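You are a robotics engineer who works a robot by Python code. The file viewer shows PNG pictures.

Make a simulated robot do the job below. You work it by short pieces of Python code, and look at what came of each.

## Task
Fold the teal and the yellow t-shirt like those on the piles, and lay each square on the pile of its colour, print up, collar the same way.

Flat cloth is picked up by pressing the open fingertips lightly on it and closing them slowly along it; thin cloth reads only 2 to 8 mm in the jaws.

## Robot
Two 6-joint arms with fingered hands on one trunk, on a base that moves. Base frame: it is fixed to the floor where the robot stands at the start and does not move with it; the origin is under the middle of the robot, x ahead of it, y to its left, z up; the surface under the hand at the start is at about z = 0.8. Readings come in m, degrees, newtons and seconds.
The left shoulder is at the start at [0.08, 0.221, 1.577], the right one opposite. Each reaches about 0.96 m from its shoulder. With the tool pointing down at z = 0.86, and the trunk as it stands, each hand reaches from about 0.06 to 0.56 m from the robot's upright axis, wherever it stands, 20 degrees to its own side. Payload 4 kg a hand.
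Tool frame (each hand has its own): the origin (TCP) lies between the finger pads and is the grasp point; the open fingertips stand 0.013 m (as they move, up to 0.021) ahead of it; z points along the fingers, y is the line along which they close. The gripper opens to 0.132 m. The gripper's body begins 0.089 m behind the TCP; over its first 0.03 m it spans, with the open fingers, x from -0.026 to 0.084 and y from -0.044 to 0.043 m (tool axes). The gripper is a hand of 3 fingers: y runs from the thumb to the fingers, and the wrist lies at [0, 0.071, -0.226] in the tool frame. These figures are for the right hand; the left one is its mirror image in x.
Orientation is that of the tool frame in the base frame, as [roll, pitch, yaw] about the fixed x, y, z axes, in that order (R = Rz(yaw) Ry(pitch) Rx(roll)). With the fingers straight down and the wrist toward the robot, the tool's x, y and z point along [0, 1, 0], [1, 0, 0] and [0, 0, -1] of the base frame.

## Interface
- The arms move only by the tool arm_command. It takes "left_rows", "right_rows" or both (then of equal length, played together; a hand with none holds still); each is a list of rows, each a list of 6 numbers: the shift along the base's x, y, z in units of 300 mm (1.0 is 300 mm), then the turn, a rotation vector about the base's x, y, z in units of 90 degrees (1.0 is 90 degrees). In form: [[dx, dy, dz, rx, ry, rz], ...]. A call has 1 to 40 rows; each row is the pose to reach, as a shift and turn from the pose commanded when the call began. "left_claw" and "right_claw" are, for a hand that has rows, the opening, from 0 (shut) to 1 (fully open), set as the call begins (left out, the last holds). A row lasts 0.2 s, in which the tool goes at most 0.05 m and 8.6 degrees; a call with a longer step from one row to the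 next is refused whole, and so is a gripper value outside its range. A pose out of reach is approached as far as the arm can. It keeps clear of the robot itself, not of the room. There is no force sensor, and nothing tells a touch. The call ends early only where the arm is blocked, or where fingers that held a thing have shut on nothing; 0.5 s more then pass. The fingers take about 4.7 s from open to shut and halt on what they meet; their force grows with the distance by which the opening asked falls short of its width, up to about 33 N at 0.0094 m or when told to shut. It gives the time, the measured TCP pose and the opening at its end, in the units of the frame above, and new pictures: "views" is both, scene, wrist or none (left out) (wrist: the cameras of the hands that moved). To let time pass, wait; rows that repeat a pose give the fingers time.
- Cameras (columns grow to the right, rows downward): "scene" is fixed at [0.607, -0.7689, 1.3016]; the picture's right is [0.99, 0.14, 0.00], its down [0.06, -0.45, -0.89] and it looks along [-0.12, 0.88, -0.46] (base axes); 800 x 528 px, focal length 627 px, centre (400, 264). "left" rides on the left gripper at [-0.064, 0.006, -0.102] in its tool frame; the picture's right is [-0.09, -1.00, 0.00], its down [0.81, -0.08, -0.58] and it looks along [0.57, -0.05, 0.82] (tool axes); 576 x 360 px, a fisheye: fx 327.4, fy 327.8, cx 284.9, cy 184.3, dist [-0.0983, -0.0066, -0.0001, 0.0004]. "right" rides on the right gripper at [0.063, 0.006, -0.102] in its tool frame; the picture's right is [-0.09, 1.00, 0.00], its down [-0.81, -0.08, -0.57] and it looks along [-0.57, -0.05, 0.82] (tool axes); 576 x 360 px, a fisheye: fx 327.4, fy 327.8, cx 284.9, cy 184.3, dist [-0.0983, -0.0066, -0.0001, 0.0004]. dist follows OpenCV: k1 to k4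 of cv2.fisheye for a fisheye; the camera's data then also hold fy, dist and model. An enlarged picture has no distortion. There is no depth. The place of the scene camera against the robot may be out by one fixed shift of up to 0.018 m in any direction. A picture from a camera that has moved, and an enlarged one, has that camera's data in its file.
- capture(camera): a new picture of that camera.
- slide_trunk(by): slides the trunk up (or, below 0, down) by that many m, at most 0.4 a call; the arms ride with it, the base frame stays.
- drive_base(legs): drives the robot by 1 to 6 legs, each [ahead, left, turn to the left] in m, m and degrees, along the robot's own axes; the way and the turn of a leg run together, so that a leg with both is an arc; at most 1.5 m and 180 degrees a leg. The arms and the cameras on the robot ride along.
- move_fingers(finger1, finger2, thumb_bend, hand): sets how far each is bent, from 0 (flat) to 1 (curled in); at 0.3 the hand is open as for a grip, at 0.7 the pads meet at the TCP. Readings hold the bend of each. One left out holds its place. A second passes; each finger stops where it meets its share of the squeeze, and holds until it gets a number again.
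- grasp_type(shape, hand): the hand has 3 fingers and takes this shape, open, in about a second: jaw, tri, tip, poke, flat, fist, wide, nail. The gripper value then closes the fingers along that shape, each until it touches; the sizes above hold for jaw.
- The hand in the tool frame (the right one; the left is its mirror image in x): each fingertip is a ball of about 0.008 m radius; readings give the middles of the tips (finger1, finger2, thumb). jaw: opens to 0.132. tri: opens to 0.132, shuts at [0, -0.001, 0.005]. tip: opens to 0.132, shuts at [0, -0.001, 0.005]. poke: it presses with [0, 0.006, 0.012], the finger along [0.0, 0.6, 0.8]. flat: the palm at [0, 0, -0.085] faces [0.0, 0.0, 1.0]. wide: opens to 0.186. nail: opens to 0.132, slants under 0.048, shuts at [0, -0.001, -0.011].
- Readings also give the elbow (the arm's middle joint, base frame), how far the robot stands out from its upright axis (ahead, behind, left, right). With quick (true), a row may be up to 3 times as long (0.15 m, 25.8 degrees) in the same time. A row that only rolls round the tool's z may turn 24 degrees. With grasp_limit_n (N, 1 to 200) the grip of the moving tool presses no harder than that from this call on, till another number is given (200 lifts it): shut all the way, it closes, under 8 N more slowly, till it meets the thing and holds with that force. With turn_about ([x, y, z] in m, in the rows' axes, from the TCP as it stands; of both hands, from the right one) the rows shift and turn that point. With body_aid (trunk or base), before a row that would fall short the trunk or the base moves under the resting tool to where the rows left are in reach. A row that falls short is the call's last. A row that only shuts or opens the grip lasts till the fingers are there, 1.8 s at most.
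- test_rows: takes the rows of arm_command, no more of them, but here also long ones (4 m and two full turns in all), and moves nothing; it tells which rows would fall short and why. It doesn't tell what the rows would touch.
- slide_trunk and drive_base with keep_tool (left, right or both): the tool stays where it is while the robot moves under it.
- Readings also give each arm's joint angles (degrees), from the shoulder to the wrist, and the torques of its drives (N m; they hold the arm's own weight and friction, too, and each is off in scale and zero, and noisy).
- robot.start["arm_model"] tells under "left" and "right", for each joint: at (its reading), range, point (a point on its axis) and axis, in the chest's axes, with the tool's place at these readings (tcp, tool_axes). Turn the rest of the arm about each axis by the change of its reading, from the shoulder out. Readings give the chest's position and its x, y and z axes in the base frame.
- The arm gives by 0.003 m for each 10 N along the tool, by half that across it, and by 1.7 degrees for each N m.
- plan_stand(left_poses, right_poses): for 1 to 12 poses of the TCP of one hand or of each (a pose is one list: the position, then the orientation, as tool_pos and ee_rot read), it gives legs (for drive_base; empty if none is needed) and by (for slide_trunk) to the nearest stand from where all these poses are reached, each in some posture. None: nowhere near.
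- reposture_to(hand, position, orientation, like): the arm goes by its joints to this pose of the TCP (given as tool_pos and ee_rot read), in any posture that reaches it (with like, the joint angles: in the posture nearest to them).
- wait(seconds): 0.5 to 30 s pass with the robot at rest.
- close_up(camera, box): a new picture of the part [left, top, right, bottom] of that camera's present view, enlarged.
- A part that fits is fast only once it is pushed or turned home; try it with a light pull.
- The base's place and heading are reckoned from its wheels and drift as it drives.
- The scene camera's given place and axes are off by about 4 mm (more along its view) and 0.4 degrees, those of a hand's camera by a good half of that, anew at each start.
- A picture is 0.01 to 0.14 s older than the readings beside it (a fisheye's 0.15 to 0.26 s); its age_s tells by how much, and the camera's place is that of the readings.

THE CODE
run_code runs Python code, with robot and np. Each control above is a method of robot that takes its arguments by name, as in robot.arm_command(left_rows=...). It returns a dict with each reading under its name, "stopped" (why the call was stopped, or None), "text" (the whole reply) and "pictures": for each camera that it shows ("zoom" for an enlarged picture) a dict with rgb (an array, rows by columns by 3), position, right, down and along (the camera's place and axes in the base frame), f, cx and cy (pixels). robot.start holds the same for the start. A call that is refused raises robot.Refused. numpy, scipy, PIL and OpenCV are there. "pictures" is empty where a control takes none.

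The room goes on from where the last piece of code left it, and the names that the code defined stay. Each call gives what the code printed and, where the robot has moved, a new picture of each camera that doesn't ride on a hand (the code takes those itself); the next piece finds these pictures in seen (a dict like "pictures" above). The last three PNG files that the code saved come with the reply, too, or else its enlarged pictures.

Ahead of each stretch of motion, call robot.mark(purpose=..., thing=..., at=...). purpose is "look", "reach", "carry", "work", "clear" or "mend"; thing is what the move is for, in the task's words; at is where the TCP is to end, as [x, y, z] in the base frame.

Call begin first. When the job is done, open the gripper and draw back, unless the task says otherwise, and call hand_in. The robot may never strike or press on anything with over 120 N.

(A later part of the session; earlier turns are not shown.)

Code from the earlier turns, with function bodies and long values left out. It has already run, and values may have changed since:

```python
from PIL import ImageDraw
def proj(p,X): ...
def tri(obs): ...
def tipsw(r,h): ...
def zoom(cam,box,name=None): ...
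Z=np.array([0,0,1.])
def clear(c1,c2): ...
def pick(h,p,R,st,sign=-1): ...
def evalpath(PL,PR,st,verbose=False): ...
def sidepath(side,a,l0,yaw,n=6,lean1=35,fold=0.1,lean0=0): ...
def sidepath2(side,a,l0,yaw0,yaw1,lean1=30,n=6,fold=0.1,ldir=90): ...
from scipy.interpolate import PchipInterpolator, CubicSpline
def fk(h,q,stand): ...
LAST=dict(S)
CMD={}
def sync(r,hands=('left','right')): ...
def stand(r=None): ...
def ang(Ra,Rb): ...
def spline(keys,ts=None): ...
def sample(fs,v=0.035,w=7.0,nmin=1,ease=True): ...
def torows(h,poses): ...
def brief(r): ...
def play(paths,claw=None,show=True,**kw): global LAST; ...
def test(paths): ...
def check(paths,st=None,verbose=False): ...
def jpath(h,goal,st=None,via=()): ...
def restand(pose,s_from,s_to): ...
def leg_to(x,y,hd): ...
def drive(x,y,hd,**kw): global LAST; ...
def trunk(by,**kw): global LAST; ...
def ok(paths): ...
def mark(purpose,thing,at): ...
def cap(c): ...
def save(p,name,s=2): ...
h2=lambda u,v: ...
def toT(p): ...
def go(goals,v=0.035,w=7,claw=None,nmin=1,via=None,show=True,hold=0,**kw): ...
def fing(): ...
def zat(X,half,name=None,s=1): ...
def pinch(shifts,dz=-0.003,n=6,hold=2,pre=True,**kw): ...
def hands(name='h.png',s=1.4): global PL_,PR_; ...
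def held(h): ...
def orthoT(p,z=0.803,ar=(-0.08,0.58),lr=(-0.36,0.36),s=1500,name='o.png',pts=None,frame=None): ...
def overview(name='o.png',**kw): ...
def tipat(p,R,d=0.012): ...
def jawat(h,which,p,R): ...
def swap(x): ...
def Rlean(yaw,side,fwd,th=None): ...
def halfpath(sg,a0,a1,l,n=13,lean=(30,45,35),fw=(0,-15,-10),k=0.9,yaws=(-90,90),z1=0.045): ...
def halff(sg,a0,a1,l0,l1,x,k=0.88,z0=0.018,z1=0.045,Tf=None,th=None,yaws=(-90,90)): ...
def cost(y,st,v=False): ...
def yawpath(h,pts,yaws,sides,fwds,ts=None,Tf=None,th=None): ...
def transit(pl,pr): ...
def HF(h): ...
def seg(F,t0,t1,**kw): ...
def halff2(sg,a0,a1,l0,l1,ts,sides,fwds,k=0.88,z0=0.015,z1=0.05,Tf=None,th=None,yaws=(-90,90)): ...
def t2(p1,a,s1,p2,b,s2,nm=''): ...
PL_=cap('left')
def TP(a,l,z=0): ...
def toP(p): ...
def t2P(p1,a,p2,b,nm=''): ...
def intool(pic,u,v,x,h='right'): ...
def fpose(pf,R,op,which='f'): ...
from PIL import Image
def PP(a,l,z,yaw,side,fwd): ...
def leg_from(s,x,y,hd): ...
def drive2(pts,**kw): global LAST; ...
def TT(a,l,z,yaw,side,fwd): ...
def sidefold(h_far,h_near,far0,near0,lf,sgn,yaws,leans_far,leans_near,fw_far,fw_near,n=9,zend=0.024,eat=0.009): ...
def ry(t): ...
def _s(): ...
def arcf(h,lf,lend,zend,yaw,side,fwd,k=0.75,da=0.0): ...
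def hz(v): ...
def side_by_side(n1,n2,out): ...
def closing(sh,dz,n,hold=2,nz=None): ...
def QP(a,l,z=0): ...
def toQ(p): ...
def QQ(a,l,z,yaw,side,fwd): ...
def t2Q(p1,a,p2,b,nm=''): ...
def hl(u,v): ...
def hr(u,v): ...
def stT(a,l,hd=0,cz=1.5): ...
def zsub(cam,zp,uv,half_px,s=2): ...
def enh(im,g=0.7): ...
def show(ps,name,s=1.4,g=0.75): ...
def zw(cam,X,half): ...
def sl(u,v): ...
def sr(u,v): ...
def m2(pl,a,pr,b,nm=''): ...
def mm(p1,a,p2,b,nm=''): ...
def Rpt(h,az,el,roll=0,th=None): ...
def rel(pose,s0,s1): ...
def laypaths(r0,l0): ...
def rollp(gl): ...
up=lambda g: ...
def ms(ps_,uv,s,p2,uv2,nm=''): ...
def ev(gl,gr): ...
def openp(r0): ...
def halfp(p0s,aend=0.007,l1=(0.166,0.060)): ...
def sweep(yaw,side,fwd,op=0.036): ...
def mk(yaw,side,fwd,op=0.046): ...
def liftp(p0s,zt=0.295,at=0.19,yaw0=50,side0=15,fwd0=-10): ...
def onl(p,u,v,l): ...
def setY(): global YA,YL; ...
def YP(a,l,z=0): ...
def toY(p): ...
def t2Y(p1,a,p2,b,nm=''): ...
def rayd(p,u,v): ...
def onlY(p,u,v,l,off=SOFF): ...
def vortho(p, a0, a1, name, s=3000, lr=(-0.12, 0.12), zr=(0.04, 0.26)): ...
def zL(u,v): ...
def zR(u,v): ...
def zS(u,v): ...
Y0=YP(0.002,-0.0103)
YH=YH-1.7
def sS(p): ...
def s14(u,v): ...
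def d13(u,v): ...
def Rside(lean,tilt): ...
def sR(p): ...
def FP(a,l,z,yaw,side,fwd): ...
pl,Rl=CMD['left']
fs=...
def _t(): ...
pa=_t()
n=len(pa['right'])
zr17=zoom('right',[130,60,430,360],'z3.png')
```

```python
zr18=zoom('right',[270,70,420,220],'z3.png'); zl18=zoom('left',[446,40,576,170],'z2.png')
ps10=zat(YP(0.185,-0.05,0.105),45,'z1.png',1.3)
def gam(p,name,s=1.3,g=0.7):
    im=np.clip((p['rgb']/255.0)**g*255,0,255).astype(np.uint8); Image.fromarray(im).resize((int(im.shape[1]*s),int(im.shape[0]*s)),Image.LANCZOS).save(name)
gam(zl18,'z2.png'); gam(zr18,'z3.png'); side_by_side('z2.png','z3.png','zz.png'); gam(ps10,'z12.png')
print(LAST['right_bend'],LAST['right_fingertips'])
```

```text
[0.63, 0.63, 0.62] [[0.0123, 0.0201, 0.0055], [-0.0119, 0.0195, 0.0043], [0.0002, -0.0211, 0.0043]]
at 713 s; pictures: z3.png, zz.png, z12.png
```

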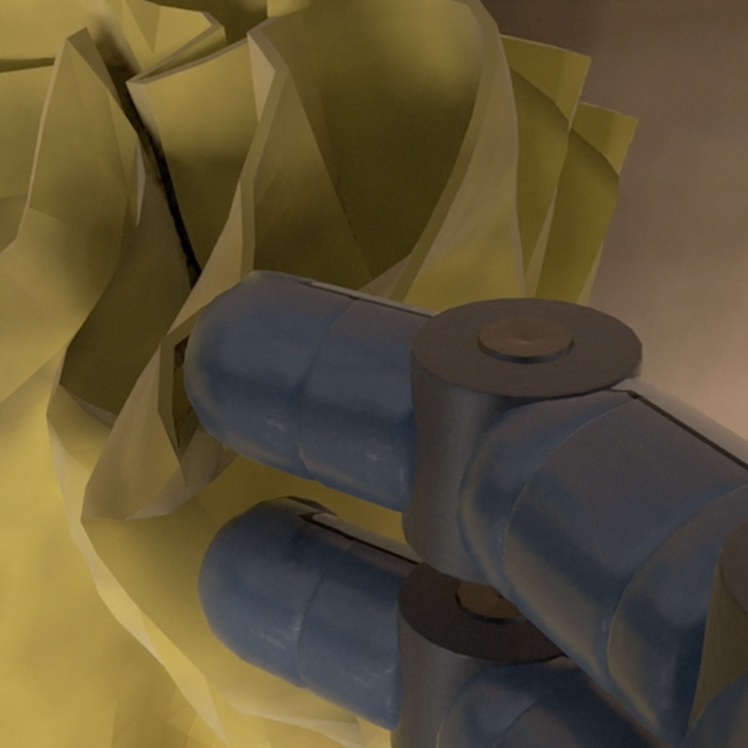

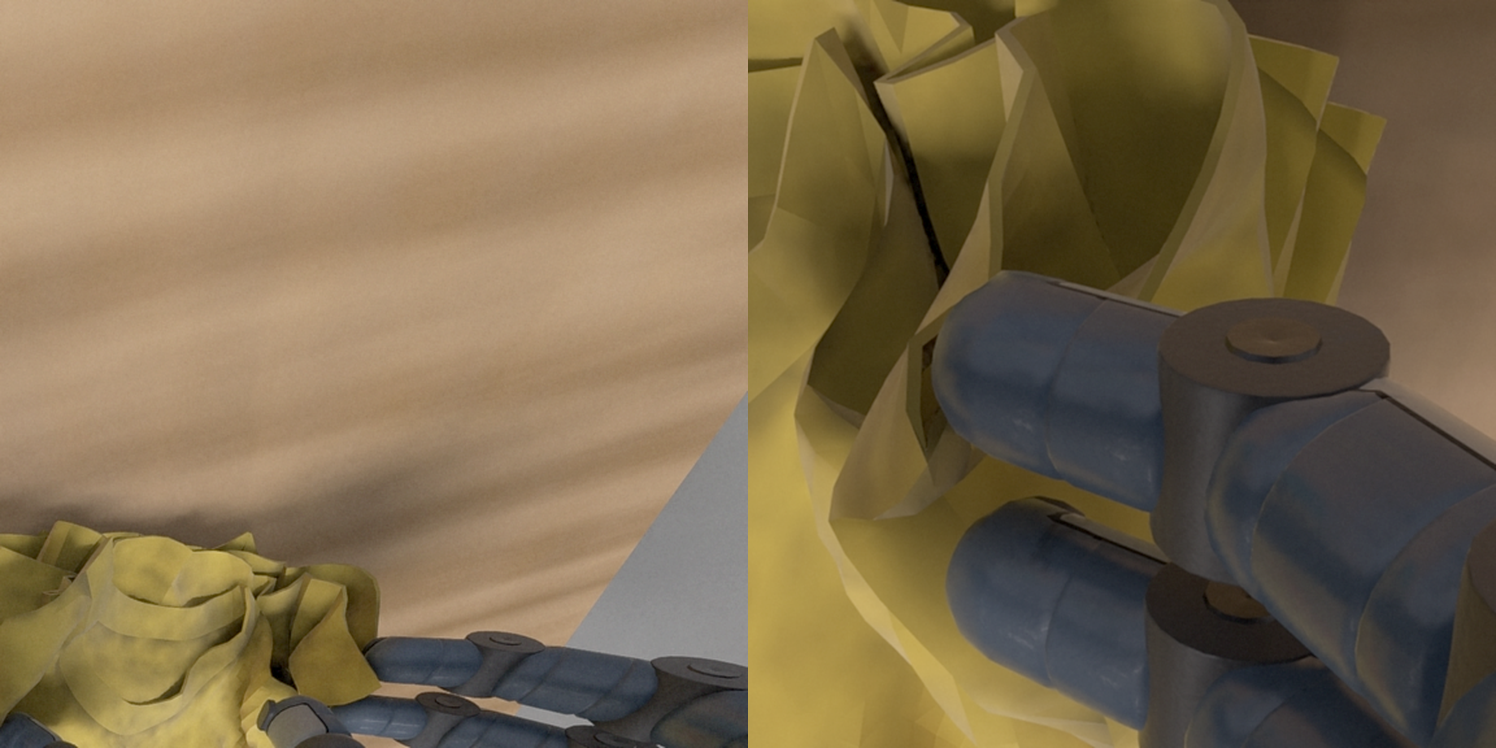

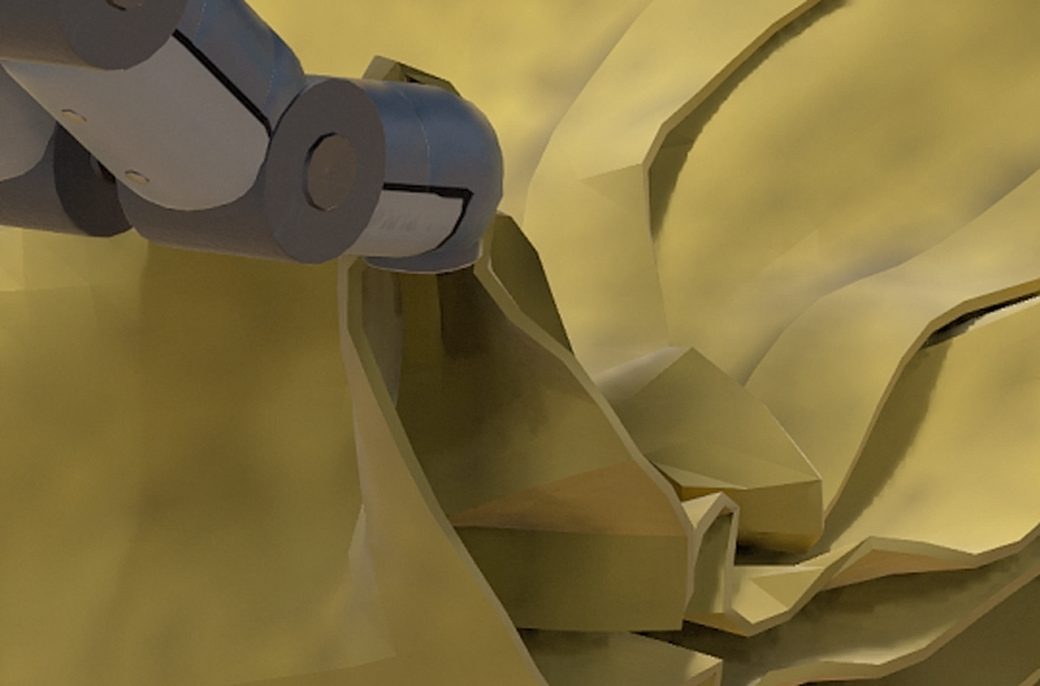

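```python
pl,Rl=CMD['left']
def _t():
    keys=[0,4,7,10,12]
    pts=np.array([(0.178,-0.046,0.122),(0.188,-0.046,0.104),(0.198,-0.050,0.090),(0.220,-0.056,0.088),(0.230,-0.058,0.090)])
    ori=np.array([(-78,-10,-6),(-84,-12,-5),(-88,-13,-3),(-88,-12,-3),(-88,-11,-3)],float)
    fp=PchipInterpolator(keys,pts); fo=PchipInterpolator(keys,ori)
    R_=[fpose(YP(*fp(i)),Rlean(*fo(i),th=YH),0.024) for i in range(1,13)]
    f=spline([CMD['left'],(pl+YL*0.018+Z*0.008,Rlean(88,14,-3,th=YH))])
    L_=[f(min(1,w)) for w in (0.12,0.38,0.65,0.88,1,1,1,1,1,1,1,1)]
    return {'left':L_,'right':R_}
pa=_t(); print(check(pa)); assert ok(pa)
play(pa)
print(held('left'),[np.round(toY(x),4).tolist() for x in tipsw(LAST,'right')])
hands(); ps9=zat(YP(0.15,-0.04,0.06),120,'z1.png',1.3); zr17=zoom('right',[130,60,430,360],'z3.png'); gam(zr17,'z3.png',g=0.8)
```

```text
(np.float64(23.2), np.float64(0.061), np.float64(2.5))
t 716.1 stopped None base [-0.0894, -0.0007, -22.6] chest z 1.57
  left [0.4056, -0.0941, 0.92] [-166.3, 3.5, 155.0] w 0.0 err mm [-1.2, -0.5, 0.3] 0.2 q [1.0, 4.7, 0.0, 78.8, 53.9, -86.8, 79.8]
  right [0.4071, -0.2667, 0.8992] [-169.2, -3.3, -21.9] w 0.0247 err mm [-1.9, -1.1, 0.5] 0.2 q [-6.7, 17.2, 0.0, 59.7, 52.6, -75.0, 80.8]
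0.0187 [[0.241, -0.0594, 0.0908], [0.2167, -0.0597, 0.0907], [0.2273, -0.0195, 0.0989]]
at 717 s; pictures: scene, h.png, z1.png, z3.png
```

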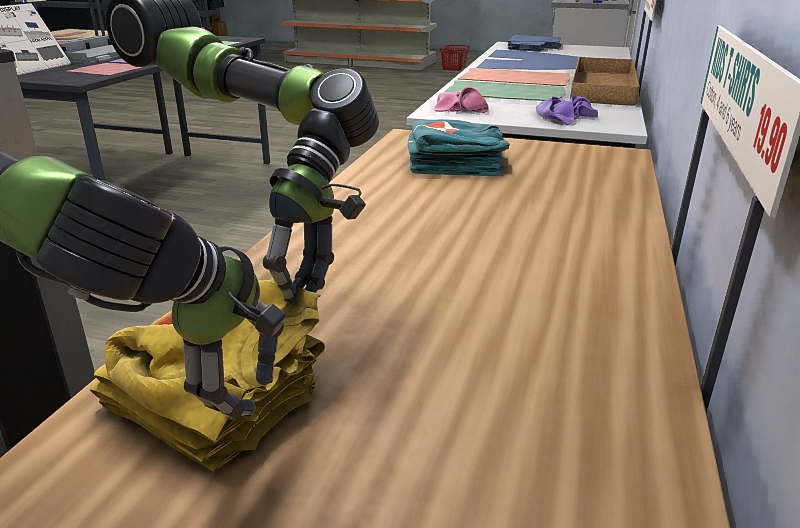

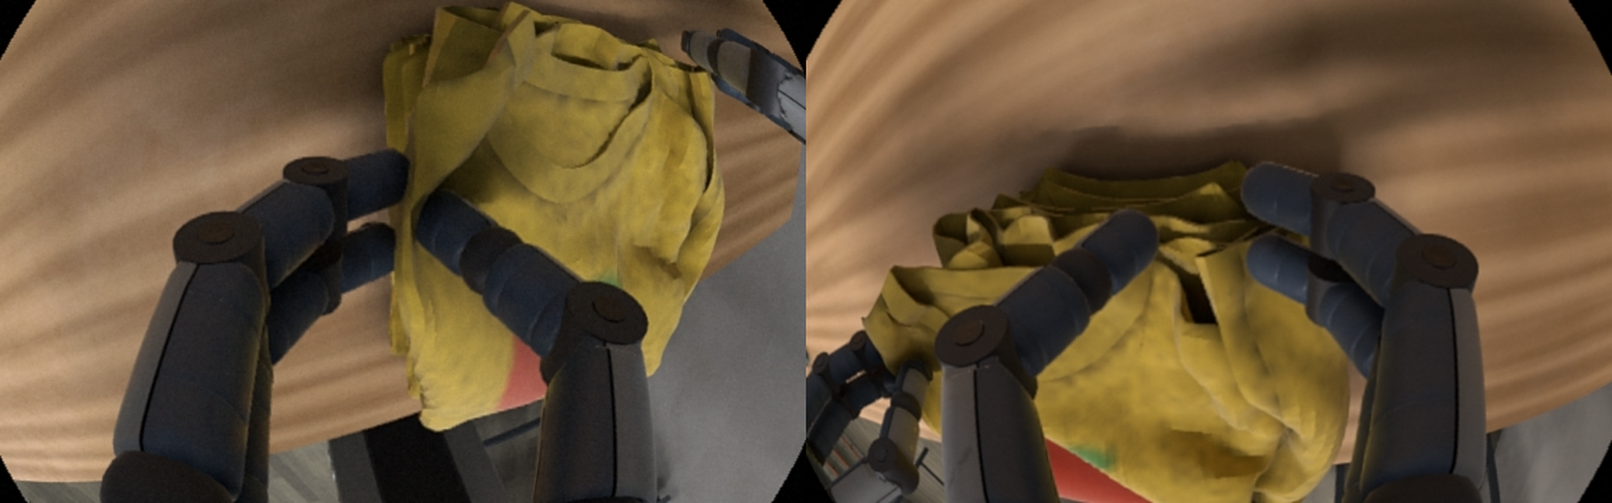

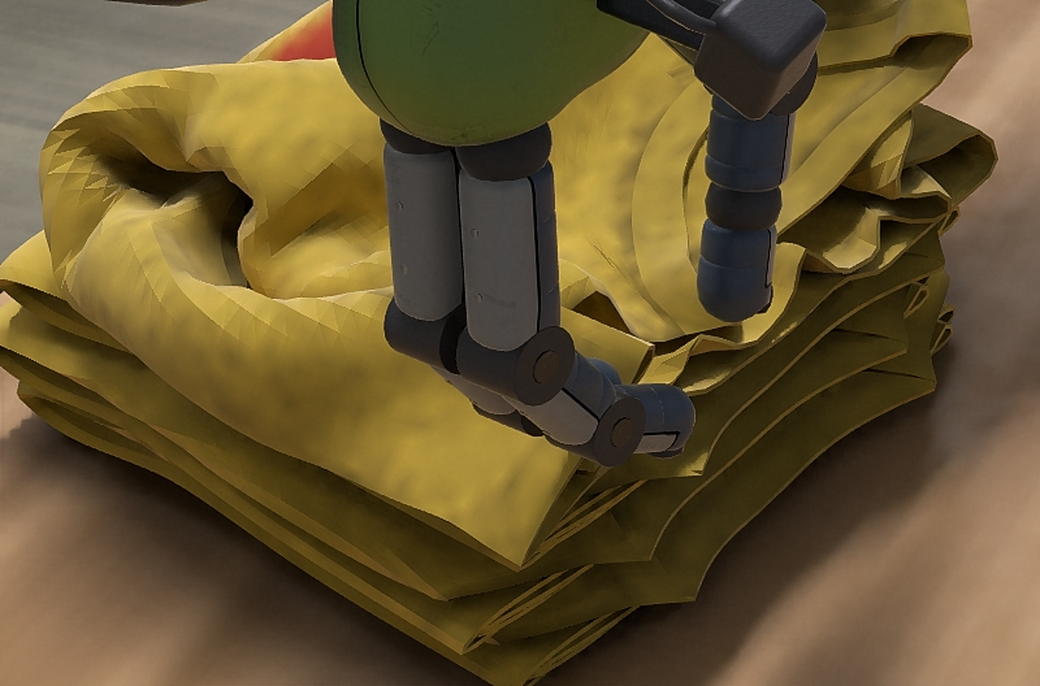

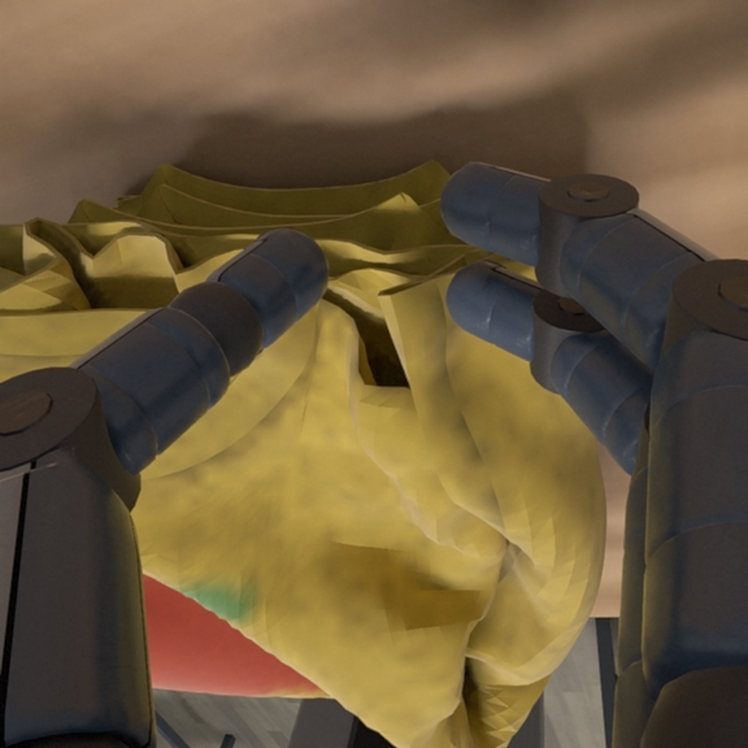

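```python
zl18=zoom('left',[380,0,560,280],'z2.png'); zr18=zoom('right',[220,150,420,350],'z3.png')
gam(zl18,'z2.png',1.4,0.9); gam(zr18,'z3.png',1.4,0.9); side_by_side('z2.png','z3.png','zz.png')
p9=sR(ps9)
pile=[YP(a,l,0.08) for a,l in ((0,0.086),(0,-0.086),(0.192,0.088),(0.192,-0.088),(0.224,0.05),(0.224,-0.05))]
orthoT(PL_,z=0.885,ar=(-0.03,0.25),lr=(-0.12,0.14),s=2300,name='o1.png',frame=(Y0,YA,YL),pts=pile)
orthoT(PR_,z=0.885,ar=(-0.03,0.25),lr=(-0.12,0.14),s=2300,name='o2.png',frame=(Y0,YA,YL),pts=pile)
orthoT(p9,z=0.885,ar=(-0.03,0.25),lr=(-0.12,0.14),s=2300,name='o3.png',frame=(Y0,YA,YL),pts=pile)
side_by_side('o1.png','o2.png','oo.png'); side_by_side('oo.png','o3.png','ooo.png')
Image.open('ooo.png').save('oo2.png'); Image.open('zz.png').save('zz2.png')
for nm,s_,r_ in (('flap tip',(650,345),(380,293)),('tunnel top',(603,292),(365,383)),('flap root',(248,288),(510,545)),('dent edge',(243,195),(465,655)),('hem fold',(520,568),None)):
    if r_: X,e=tri([(p9,*d13(*s_)),(zr17,*d13(*r_))]); print(nm,np.round(toY(X),4),e)
```

```text
flap tip [ 0.2123 -0.0343  0.0848] [0.0014 0.0014]
tunnel top [ 0.1941 -0.0316  0.0934] [0.0025 0.0025]
flap root [ 0.1067 -0.0678  0.076 ] [0.0047 0.0047]
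dent edge [ 0.0944 -0.0569  0.1002] [0.0009 0.0009]
at 717 s; pictures: ooo.png, oo2.png, zz2.png
```

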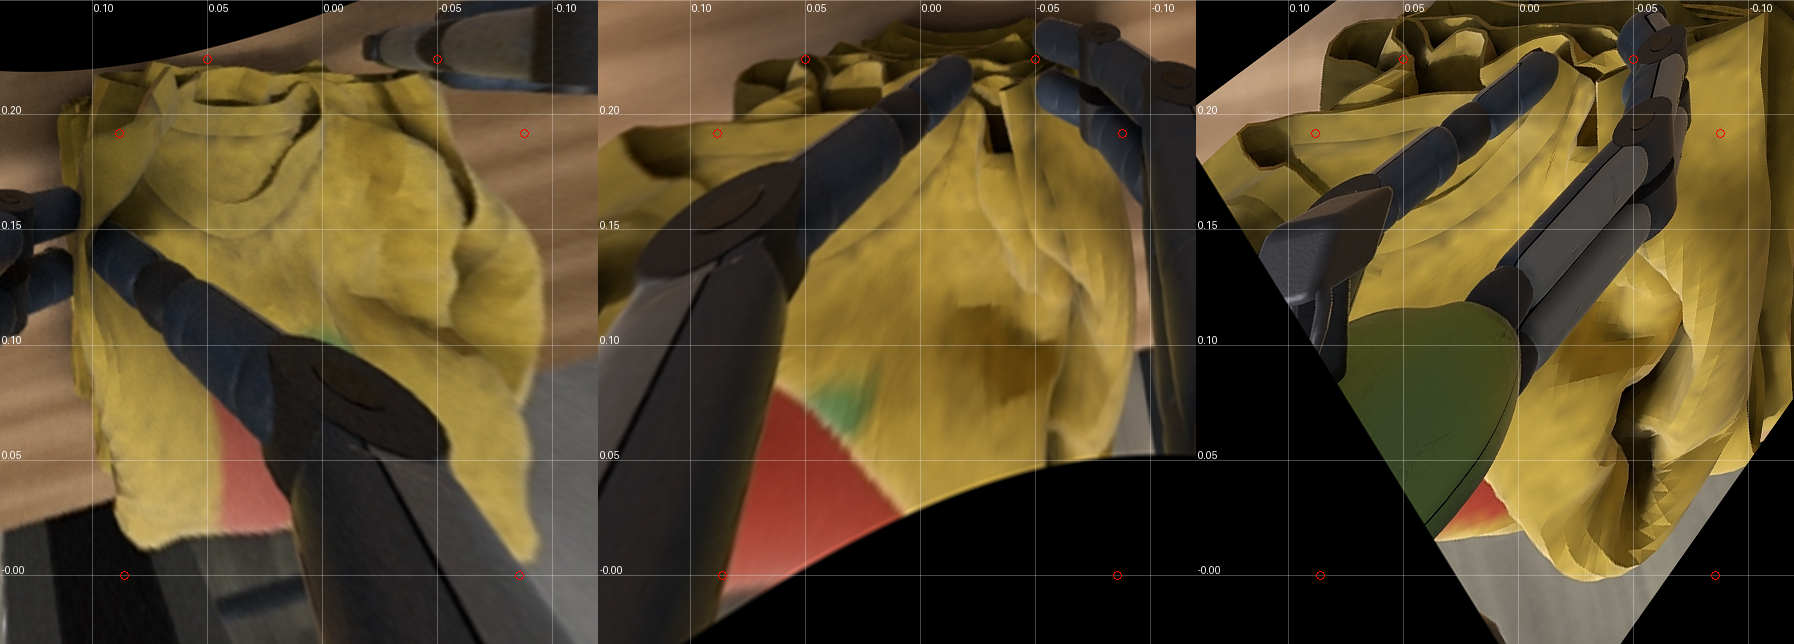

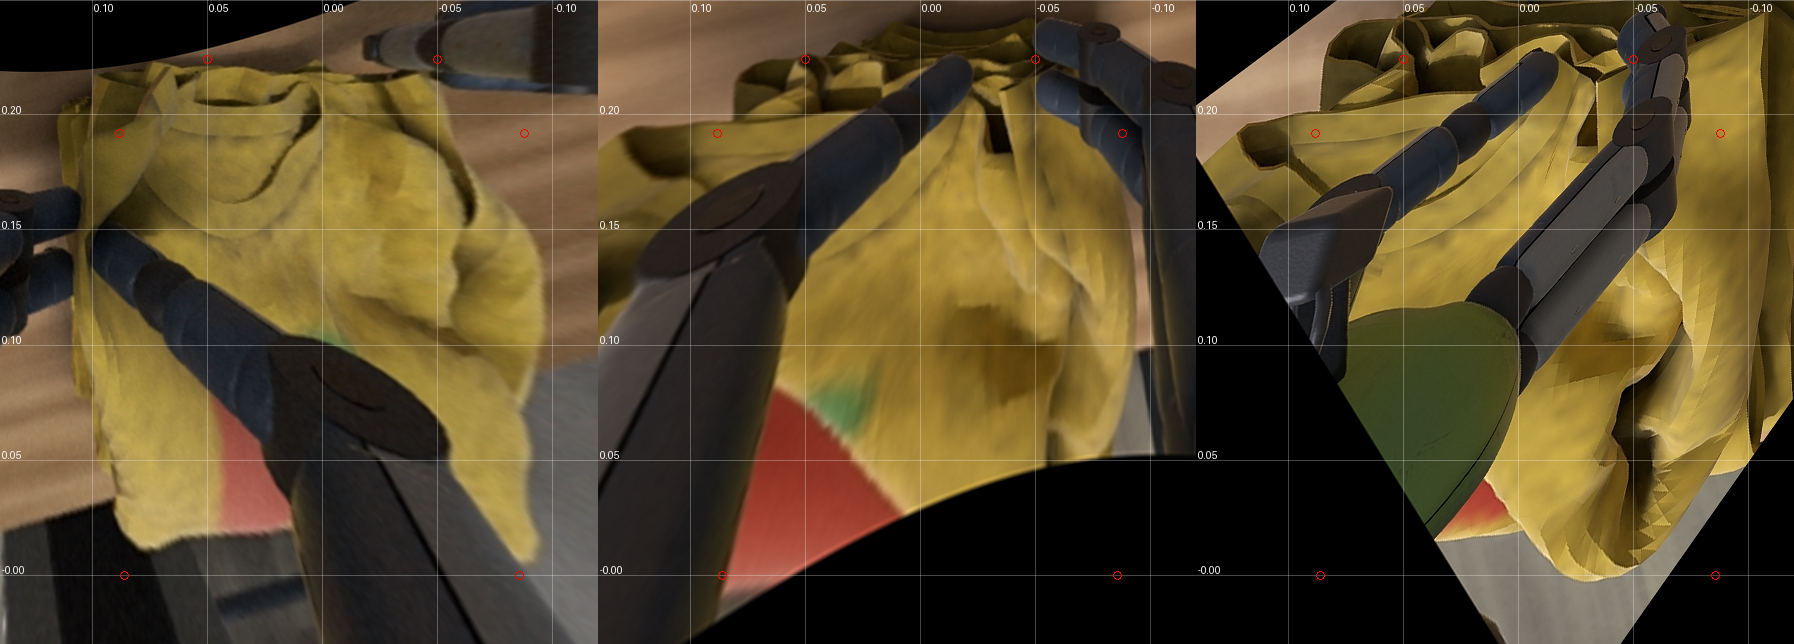

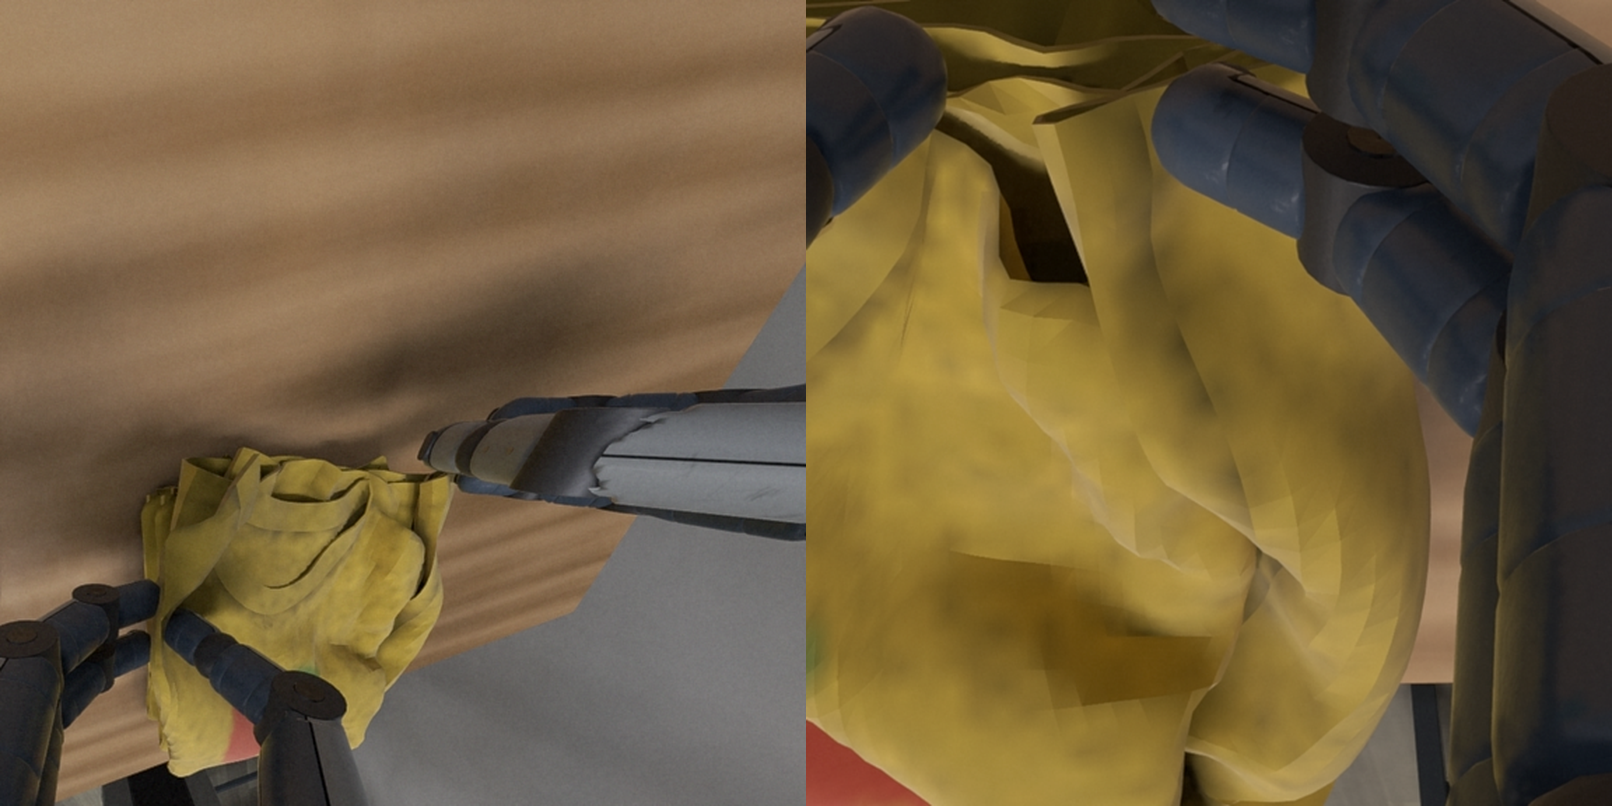

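```python
RR=Rlean(-80,-8,-5,th=YH)
gr=fpose(YP(0.170,-0.038,0.0865),RR,0.02)
print([np.round(toY(gr[0]+RR@x),3).tolist() for x in ([-0.012,0.018,0.005],[0.012,0.018,0.005],[0,-0.019,0.004])],evalpath([CMD['left']],[gr],stand()))
p,R=CMD['right']
mark('mend','yellow t-shirt: its right shoulder',gr[0])
go({'right':(gr[0]+Z*0.028,RR)},v=0.012,via={'right':[(p+Z*0.022-YA*0.004,R)]},claw={'right':0.02})
print([np.round(toY(x),4).tolist() for x in tipsw(LAST,'right')])
hands(); ps9=zat(YP(0.15,-0.04,0.06),120,'z1.png',1.3); zr19=zoom('right',[180,60,420,300],'z3.png'); gam(zr19,'z3.png',g=0.9)
I=Image.open('z3.png').convert('RGB'); d=ImageDraw.Draw(I)
for x,c in (([-0.012,0.018,0.005],'red'),([0.012,0.018,0.005],'red'),([0,-0.019,0.004],'cyan')):
    u,v=proj(zr19,gr[0]+RR@x+Z*0.004)*1.3; d.ellipse([u-8,v-8,u+8,v+8],outline=c,width=2)
I.save('z3.png')
```

```text
[[0.158, -0.04, 0.085], [0.182, -0.036, 0.088], [0.163, -0.002, 0.092]] (np.float64(23.2), np.float64(0.071), 0)
t 719.0 stopped None base [-0.0894, -0.0007, -22.6] chest z 1.57
  left [0.4055, -0.094, 0.92] [-166.3, 3.5, 155.0] w 0.0 err mm [-1.3, -0.4, 0.3] 0.2 q [1.0, 4.8, 0.0, 78.7, 53.9, -86.8, 79.8]
  right [0.357, -0.2251, 0.9218] [-173.0, -6.2, -14.2] w 0.0201 err mm [-1.7, -1.0, 0.2] 0.4 q [-11.9, 6.5, 0.0, 79.0, 47.5, -80.1, 84.5]
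[[0.1805, -0.0376, 0.1153], [0.1569, -0.0416, 0.1134], [0.1623, -0.0044, 0.1199]]
at 719 s; pictures: scene, h.png, z1.png, z3.png
```

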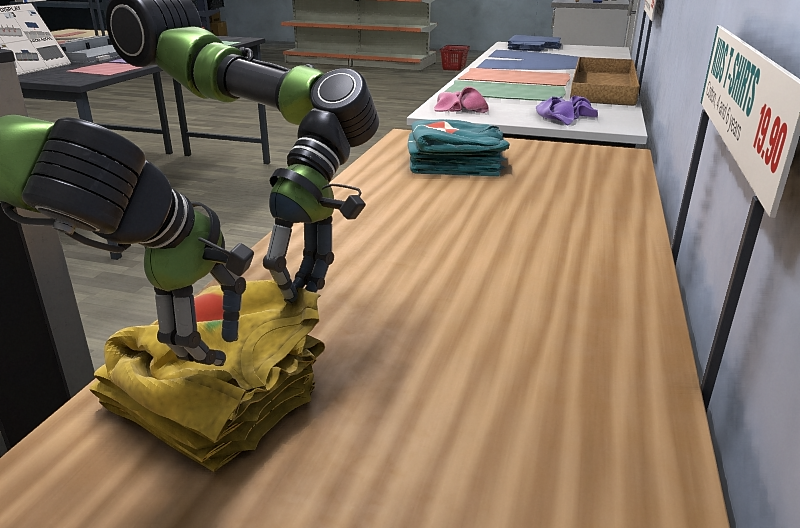

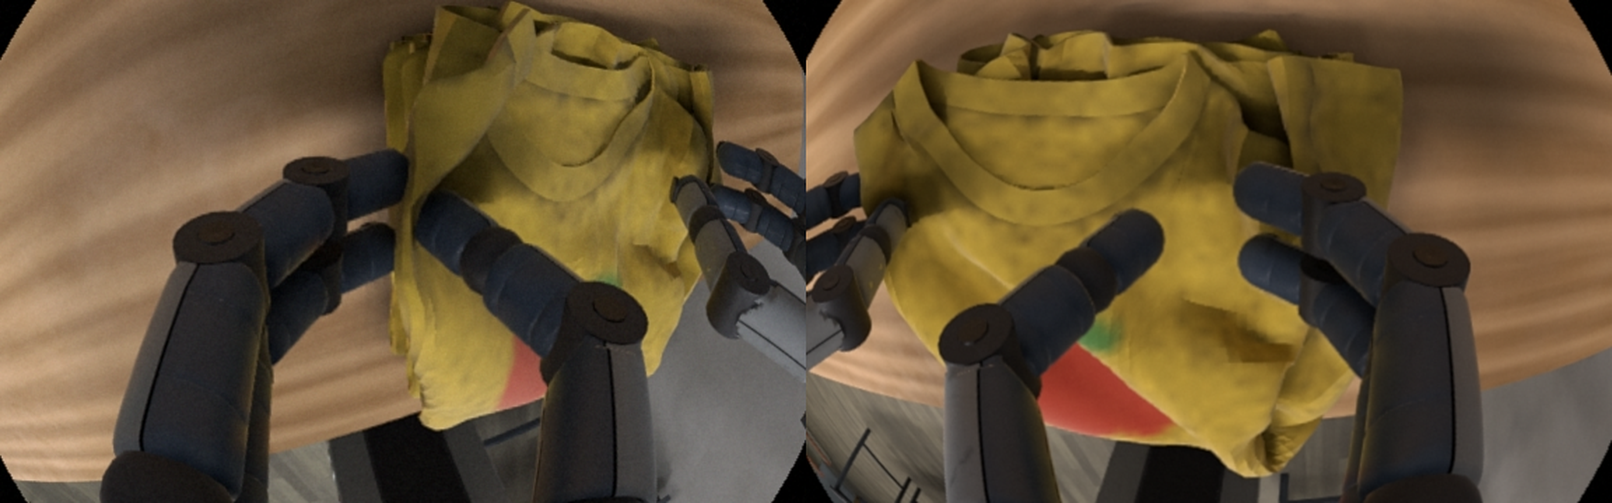

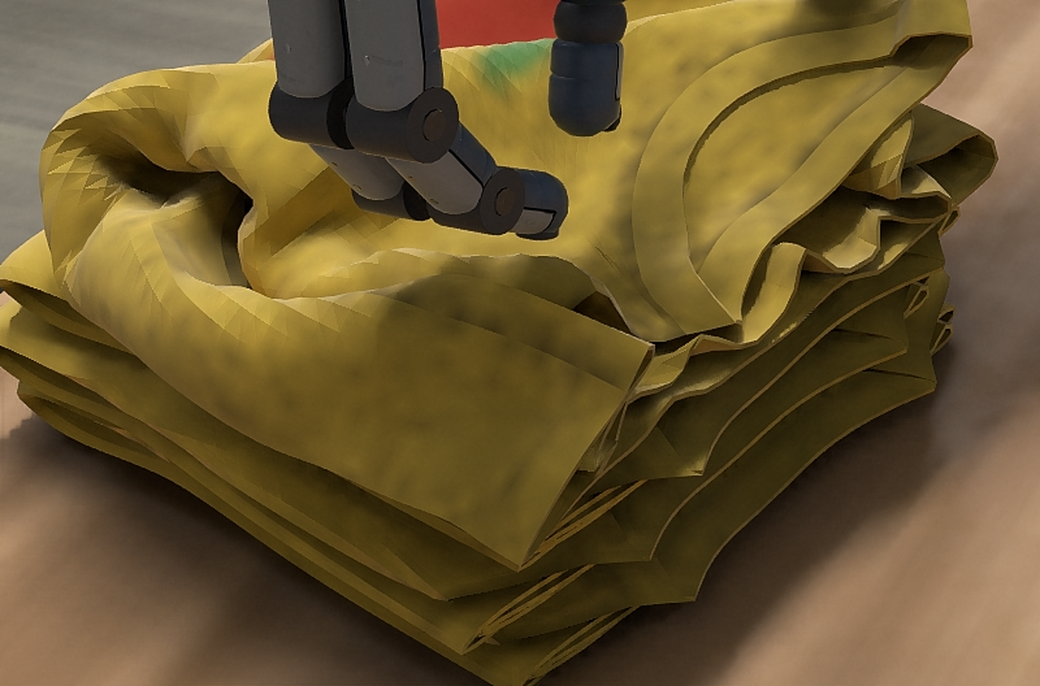

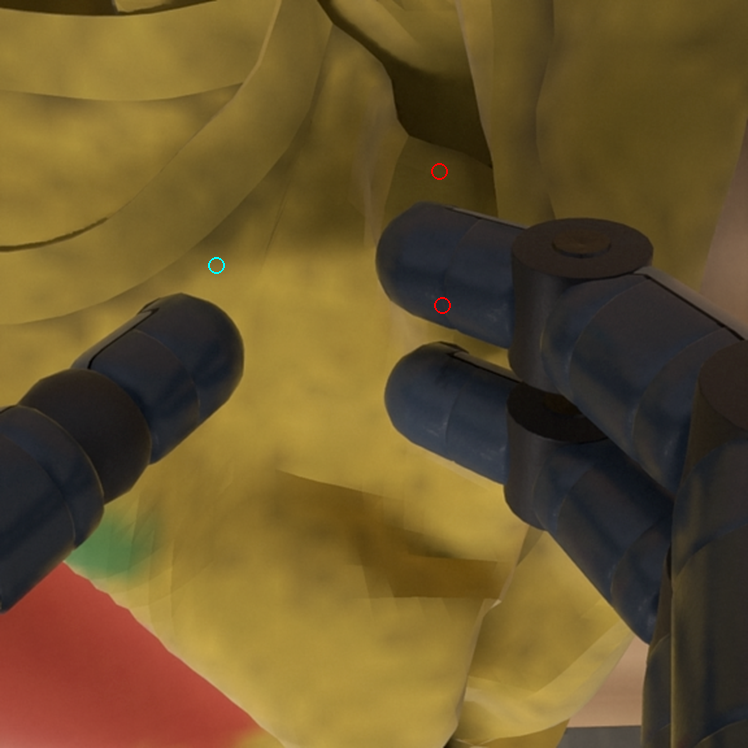

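```python
RR=Rlean(-80,-3,-3,th=YH)
gr=fpose(YP(0.170,-0.037,0.085),RR,0.02)
go({'right':gr},v=0.011,show=False)
print([np.round(toY(x),4).tolist() for x in tipsw(LAST,'right')])
closing({'right':hz(RR[:,1])*0.003},-0.001,5,hold=2)
print(held('right'),[np.round(toY(x),4).tolist() for x in tipsw(LAST,'right')])
hands(); ps9=zat(YP(0.15,-0.04,0.06),120,'z1.png',1.3)
```

```text
[[0.1805, -0.0365, 0.0854], [0.1569, -0.0406, 0.0847], [0.1623, -0.0031, 0.0878]]
t 723.3 stopped None base [-0.0894, -0.0007, -22.6] chest z 1.57
  left [0.4057, -0.0941, 0.9199] [-166.3, 3.5, 155.0] w 0.0 err mm [-1.1, -0.5, 0.2] 0.2 q [1.0, 4.8, 0.0, 78.7, 53.9, -86.8, 79.8]
  right [0.3572, -0.2267, 0.89] [-177.6, -3.3, -13.7] w 0.0 err mm [-1.7, -1.1, 0.2] 0.3 q [-13.9, 9.4, 0.0, 71.2, 43.2, -77.1, 85.1]
-0.0173 [[0.176, -0.0122, 0.0908], [0.1524, -0.0178, 0.089], [0.1663, -0.0323, 0.0922]]
at 724 s; pictures: scene, h.png, z1.png
```

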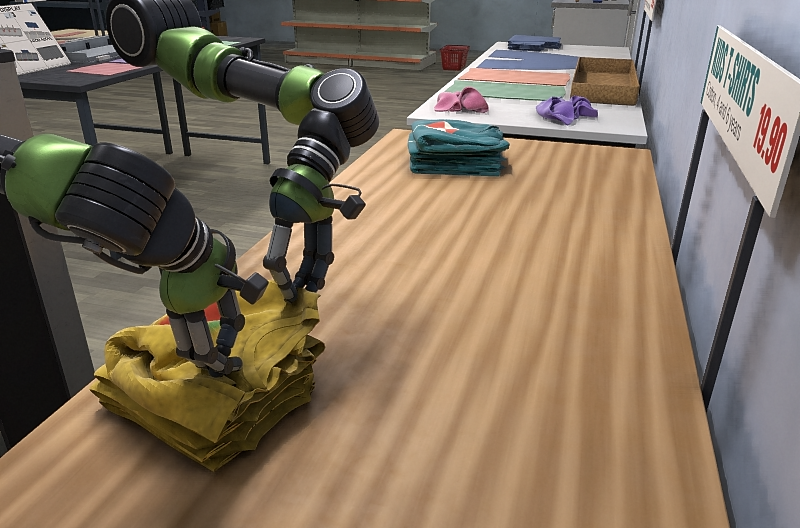

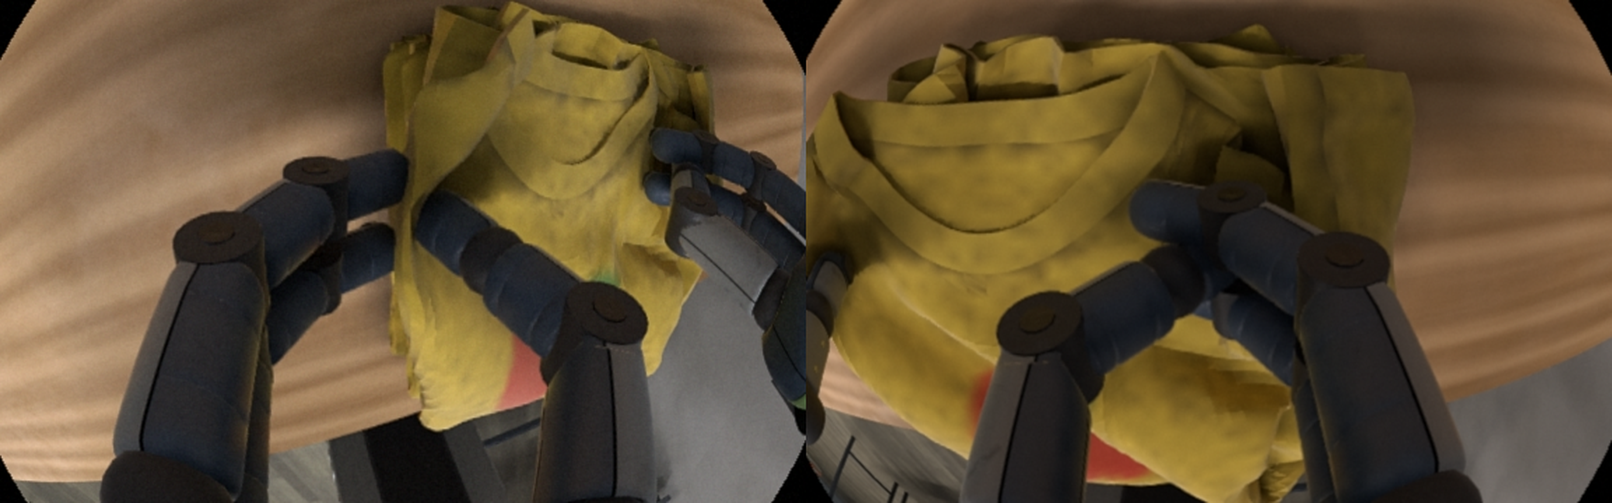

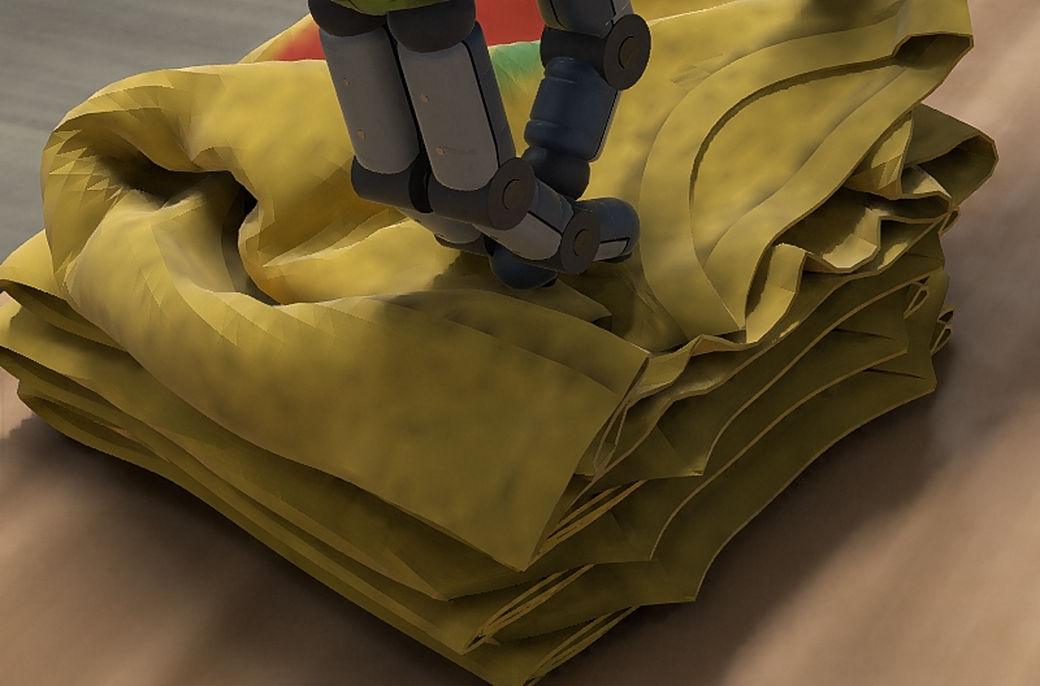

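```python
RR=Rlean(-80,-2,-2,th=YH)
gr=fpose(YP(0.170,-0.037,0.0775),RR,0.028)
pl,Rl=CMD['left']; p,R=CMD['right']
fs={'left':spline([CMD['left'],(pl-YL*0.008-Z*0.008,Rlean(88,13,-3,th=YH))]),'right':spline([CMD['right'],(gr[0]+Z*0.014,RR),(gr[0]+Z*0.010,RR),gr],[0,0.35,0.7,1])}
pa={h:[fs[h](x) for x in np.linspace(0,1,11)[1:]] for h in fs}; print(check(pa)); assert ok(pa)
play(pa,claw={'right':0.028},show=False)
print([np.round(toY(x),4).tolist() for x in tipsw(LAST,'right')])
pl,Rl=CMD['left']; p,R=CMD['right']
pa={'left':[(pl-(YL*0.010+Z*0.004)*min(i/5,1),Rl) for i in range(1,9)],'right':[(p+(hz(RR[:,1])*0.003-Z*0.002)*min(i/5,1),R) for i in range(1,9)]}
play(pa,claw={'right':0})
print(held('left'),held('right'),[np.round(toY(x),4).tolist() for x in tipsw(LAST,'right')])
hands(); ps9=zat(YP(0.15,-0.04,0.06),120,'z1.png',1.3)
```

```text
(np.float64(23.4), np.float64(0.05), np.float64(0.9))
[[0.1811, -0.037, 0.0784], [0.1572, -0.0397, 0.0784], [0.1615, 0.0063, 0.0812]]
t 731.2 stopped None base [-0.0894, -0.0007, -22.6] chest z 1.57
  left [0.3984, -0.1109, 0.9079] [-167.0, 3.4, 154.9] w 0.0 err mm [-1.2, -0.8, 0.2] 0.1 q [-2.0, 5.3, 0.0, 76.2, 53.6, -83.3, 80.0]
  right [0.3588, -0.2229, 0.8831] [-178.4, -2.3, -13.7] w 0.0 err mm [-1.1, -1.2, 2.0] 0.3 q [-14.9, 10.7, 0.0, 68.5, 42.5, -76.2, 85.7]
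0.0187 0.0085 [[0.1793, -0.0209, 0.0793], [0.1547, -0.0289, 0.0769], [0.1654, -0.0166, 0.0802]]
at 732 s; pictures: scene, h.png, z1.png
```

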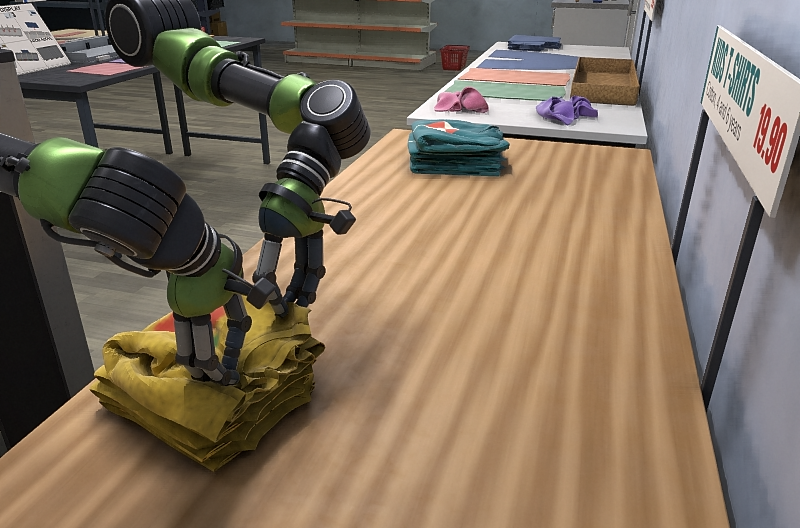

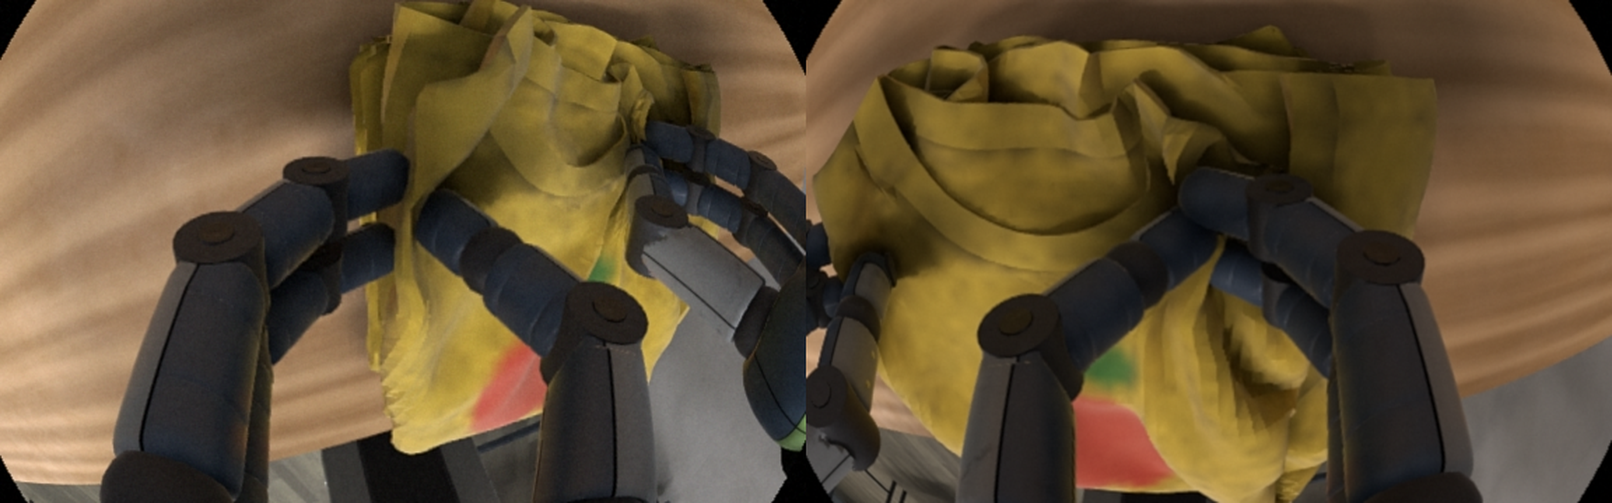

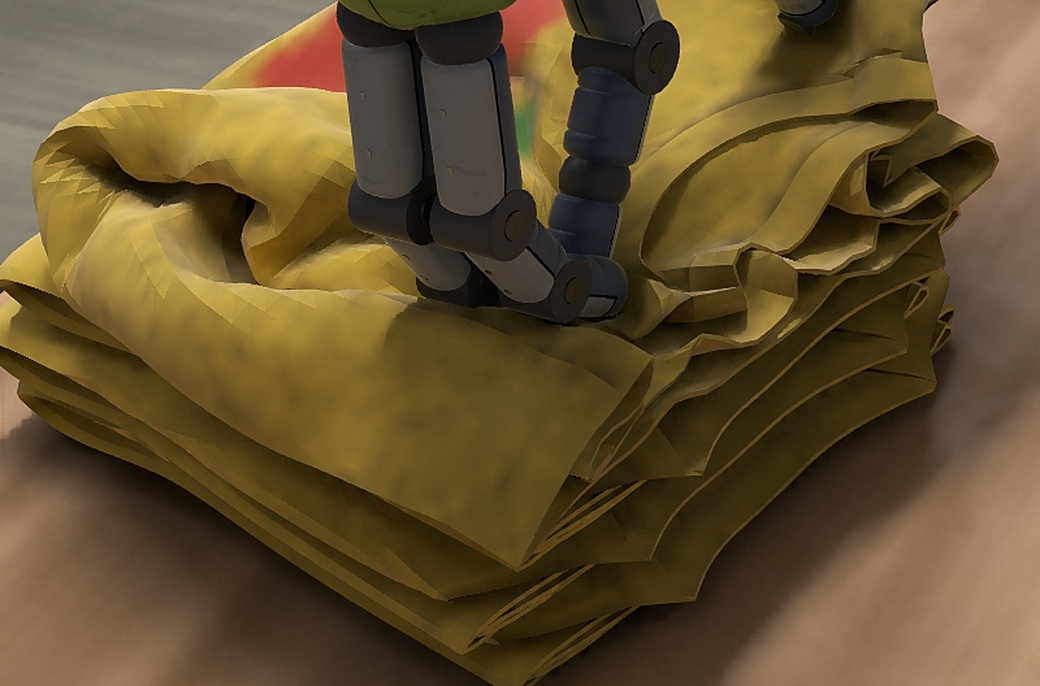

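```python
p,R=CMD['right']; pl,Rl=CMD['left']
mark('mend','yellow t-shirt: lay its top half over the flap',YP(0.17,-0.06,0.09))
fs={'right':spline([CMD['right'],(p+Z*0.022+YL*0.005,R),(p+Z*0.048+YL*0.002-YA*0.006,Rlean(-82,-4,-3,th=YH))],[0,0.5,1]),'left':spline([CMD['left'],(pl+Z*0.010,Rl)])}
pa=sample(fs,0.009,4); print(check(pa)); assert ok(pa)
play(pa)
print(held('left'),held('right'),[np.round(toY(x),4).tolist() for x in tipsw(LAST,'right')])
hands(); ps9=zat(YP(0.13,-0.03,0.07),130,'z1.png',1.3)
```

```text
(np.float64(24.7), np.float64(0.036), np.float64(2.5))
t 733.7 stopped None base [-0.0894, -0.0007, -22.6] chest z 1.57
  left [0.3978, -0.1107, 0.9182] [-167.0, 3.4, 154.9] w 0.0 err mm [-1.8, -0.6, 0.5] 0.1 q [-2.0, 4.8, 0.0, 78.6, 53.4, -84.4, 81.6]
  right [0.3531, -0.2189, 0.929] [-176.7, -3.5, -15.6] w 0.0 err mm [-2.1, -1.4, -0.1] 0.3 q [-14.6, 6.6, 0.0, 81.1, 43.0, -80.5, 91.6]
0.0187 0.0085 [[0.1725, -0.0198, 0.1254], [0.1477, -0.0269, 0.1223], [0.1587, -0.0151, 0.1262]]
at 734 s; pictures: scene, h.png, z1.png
```

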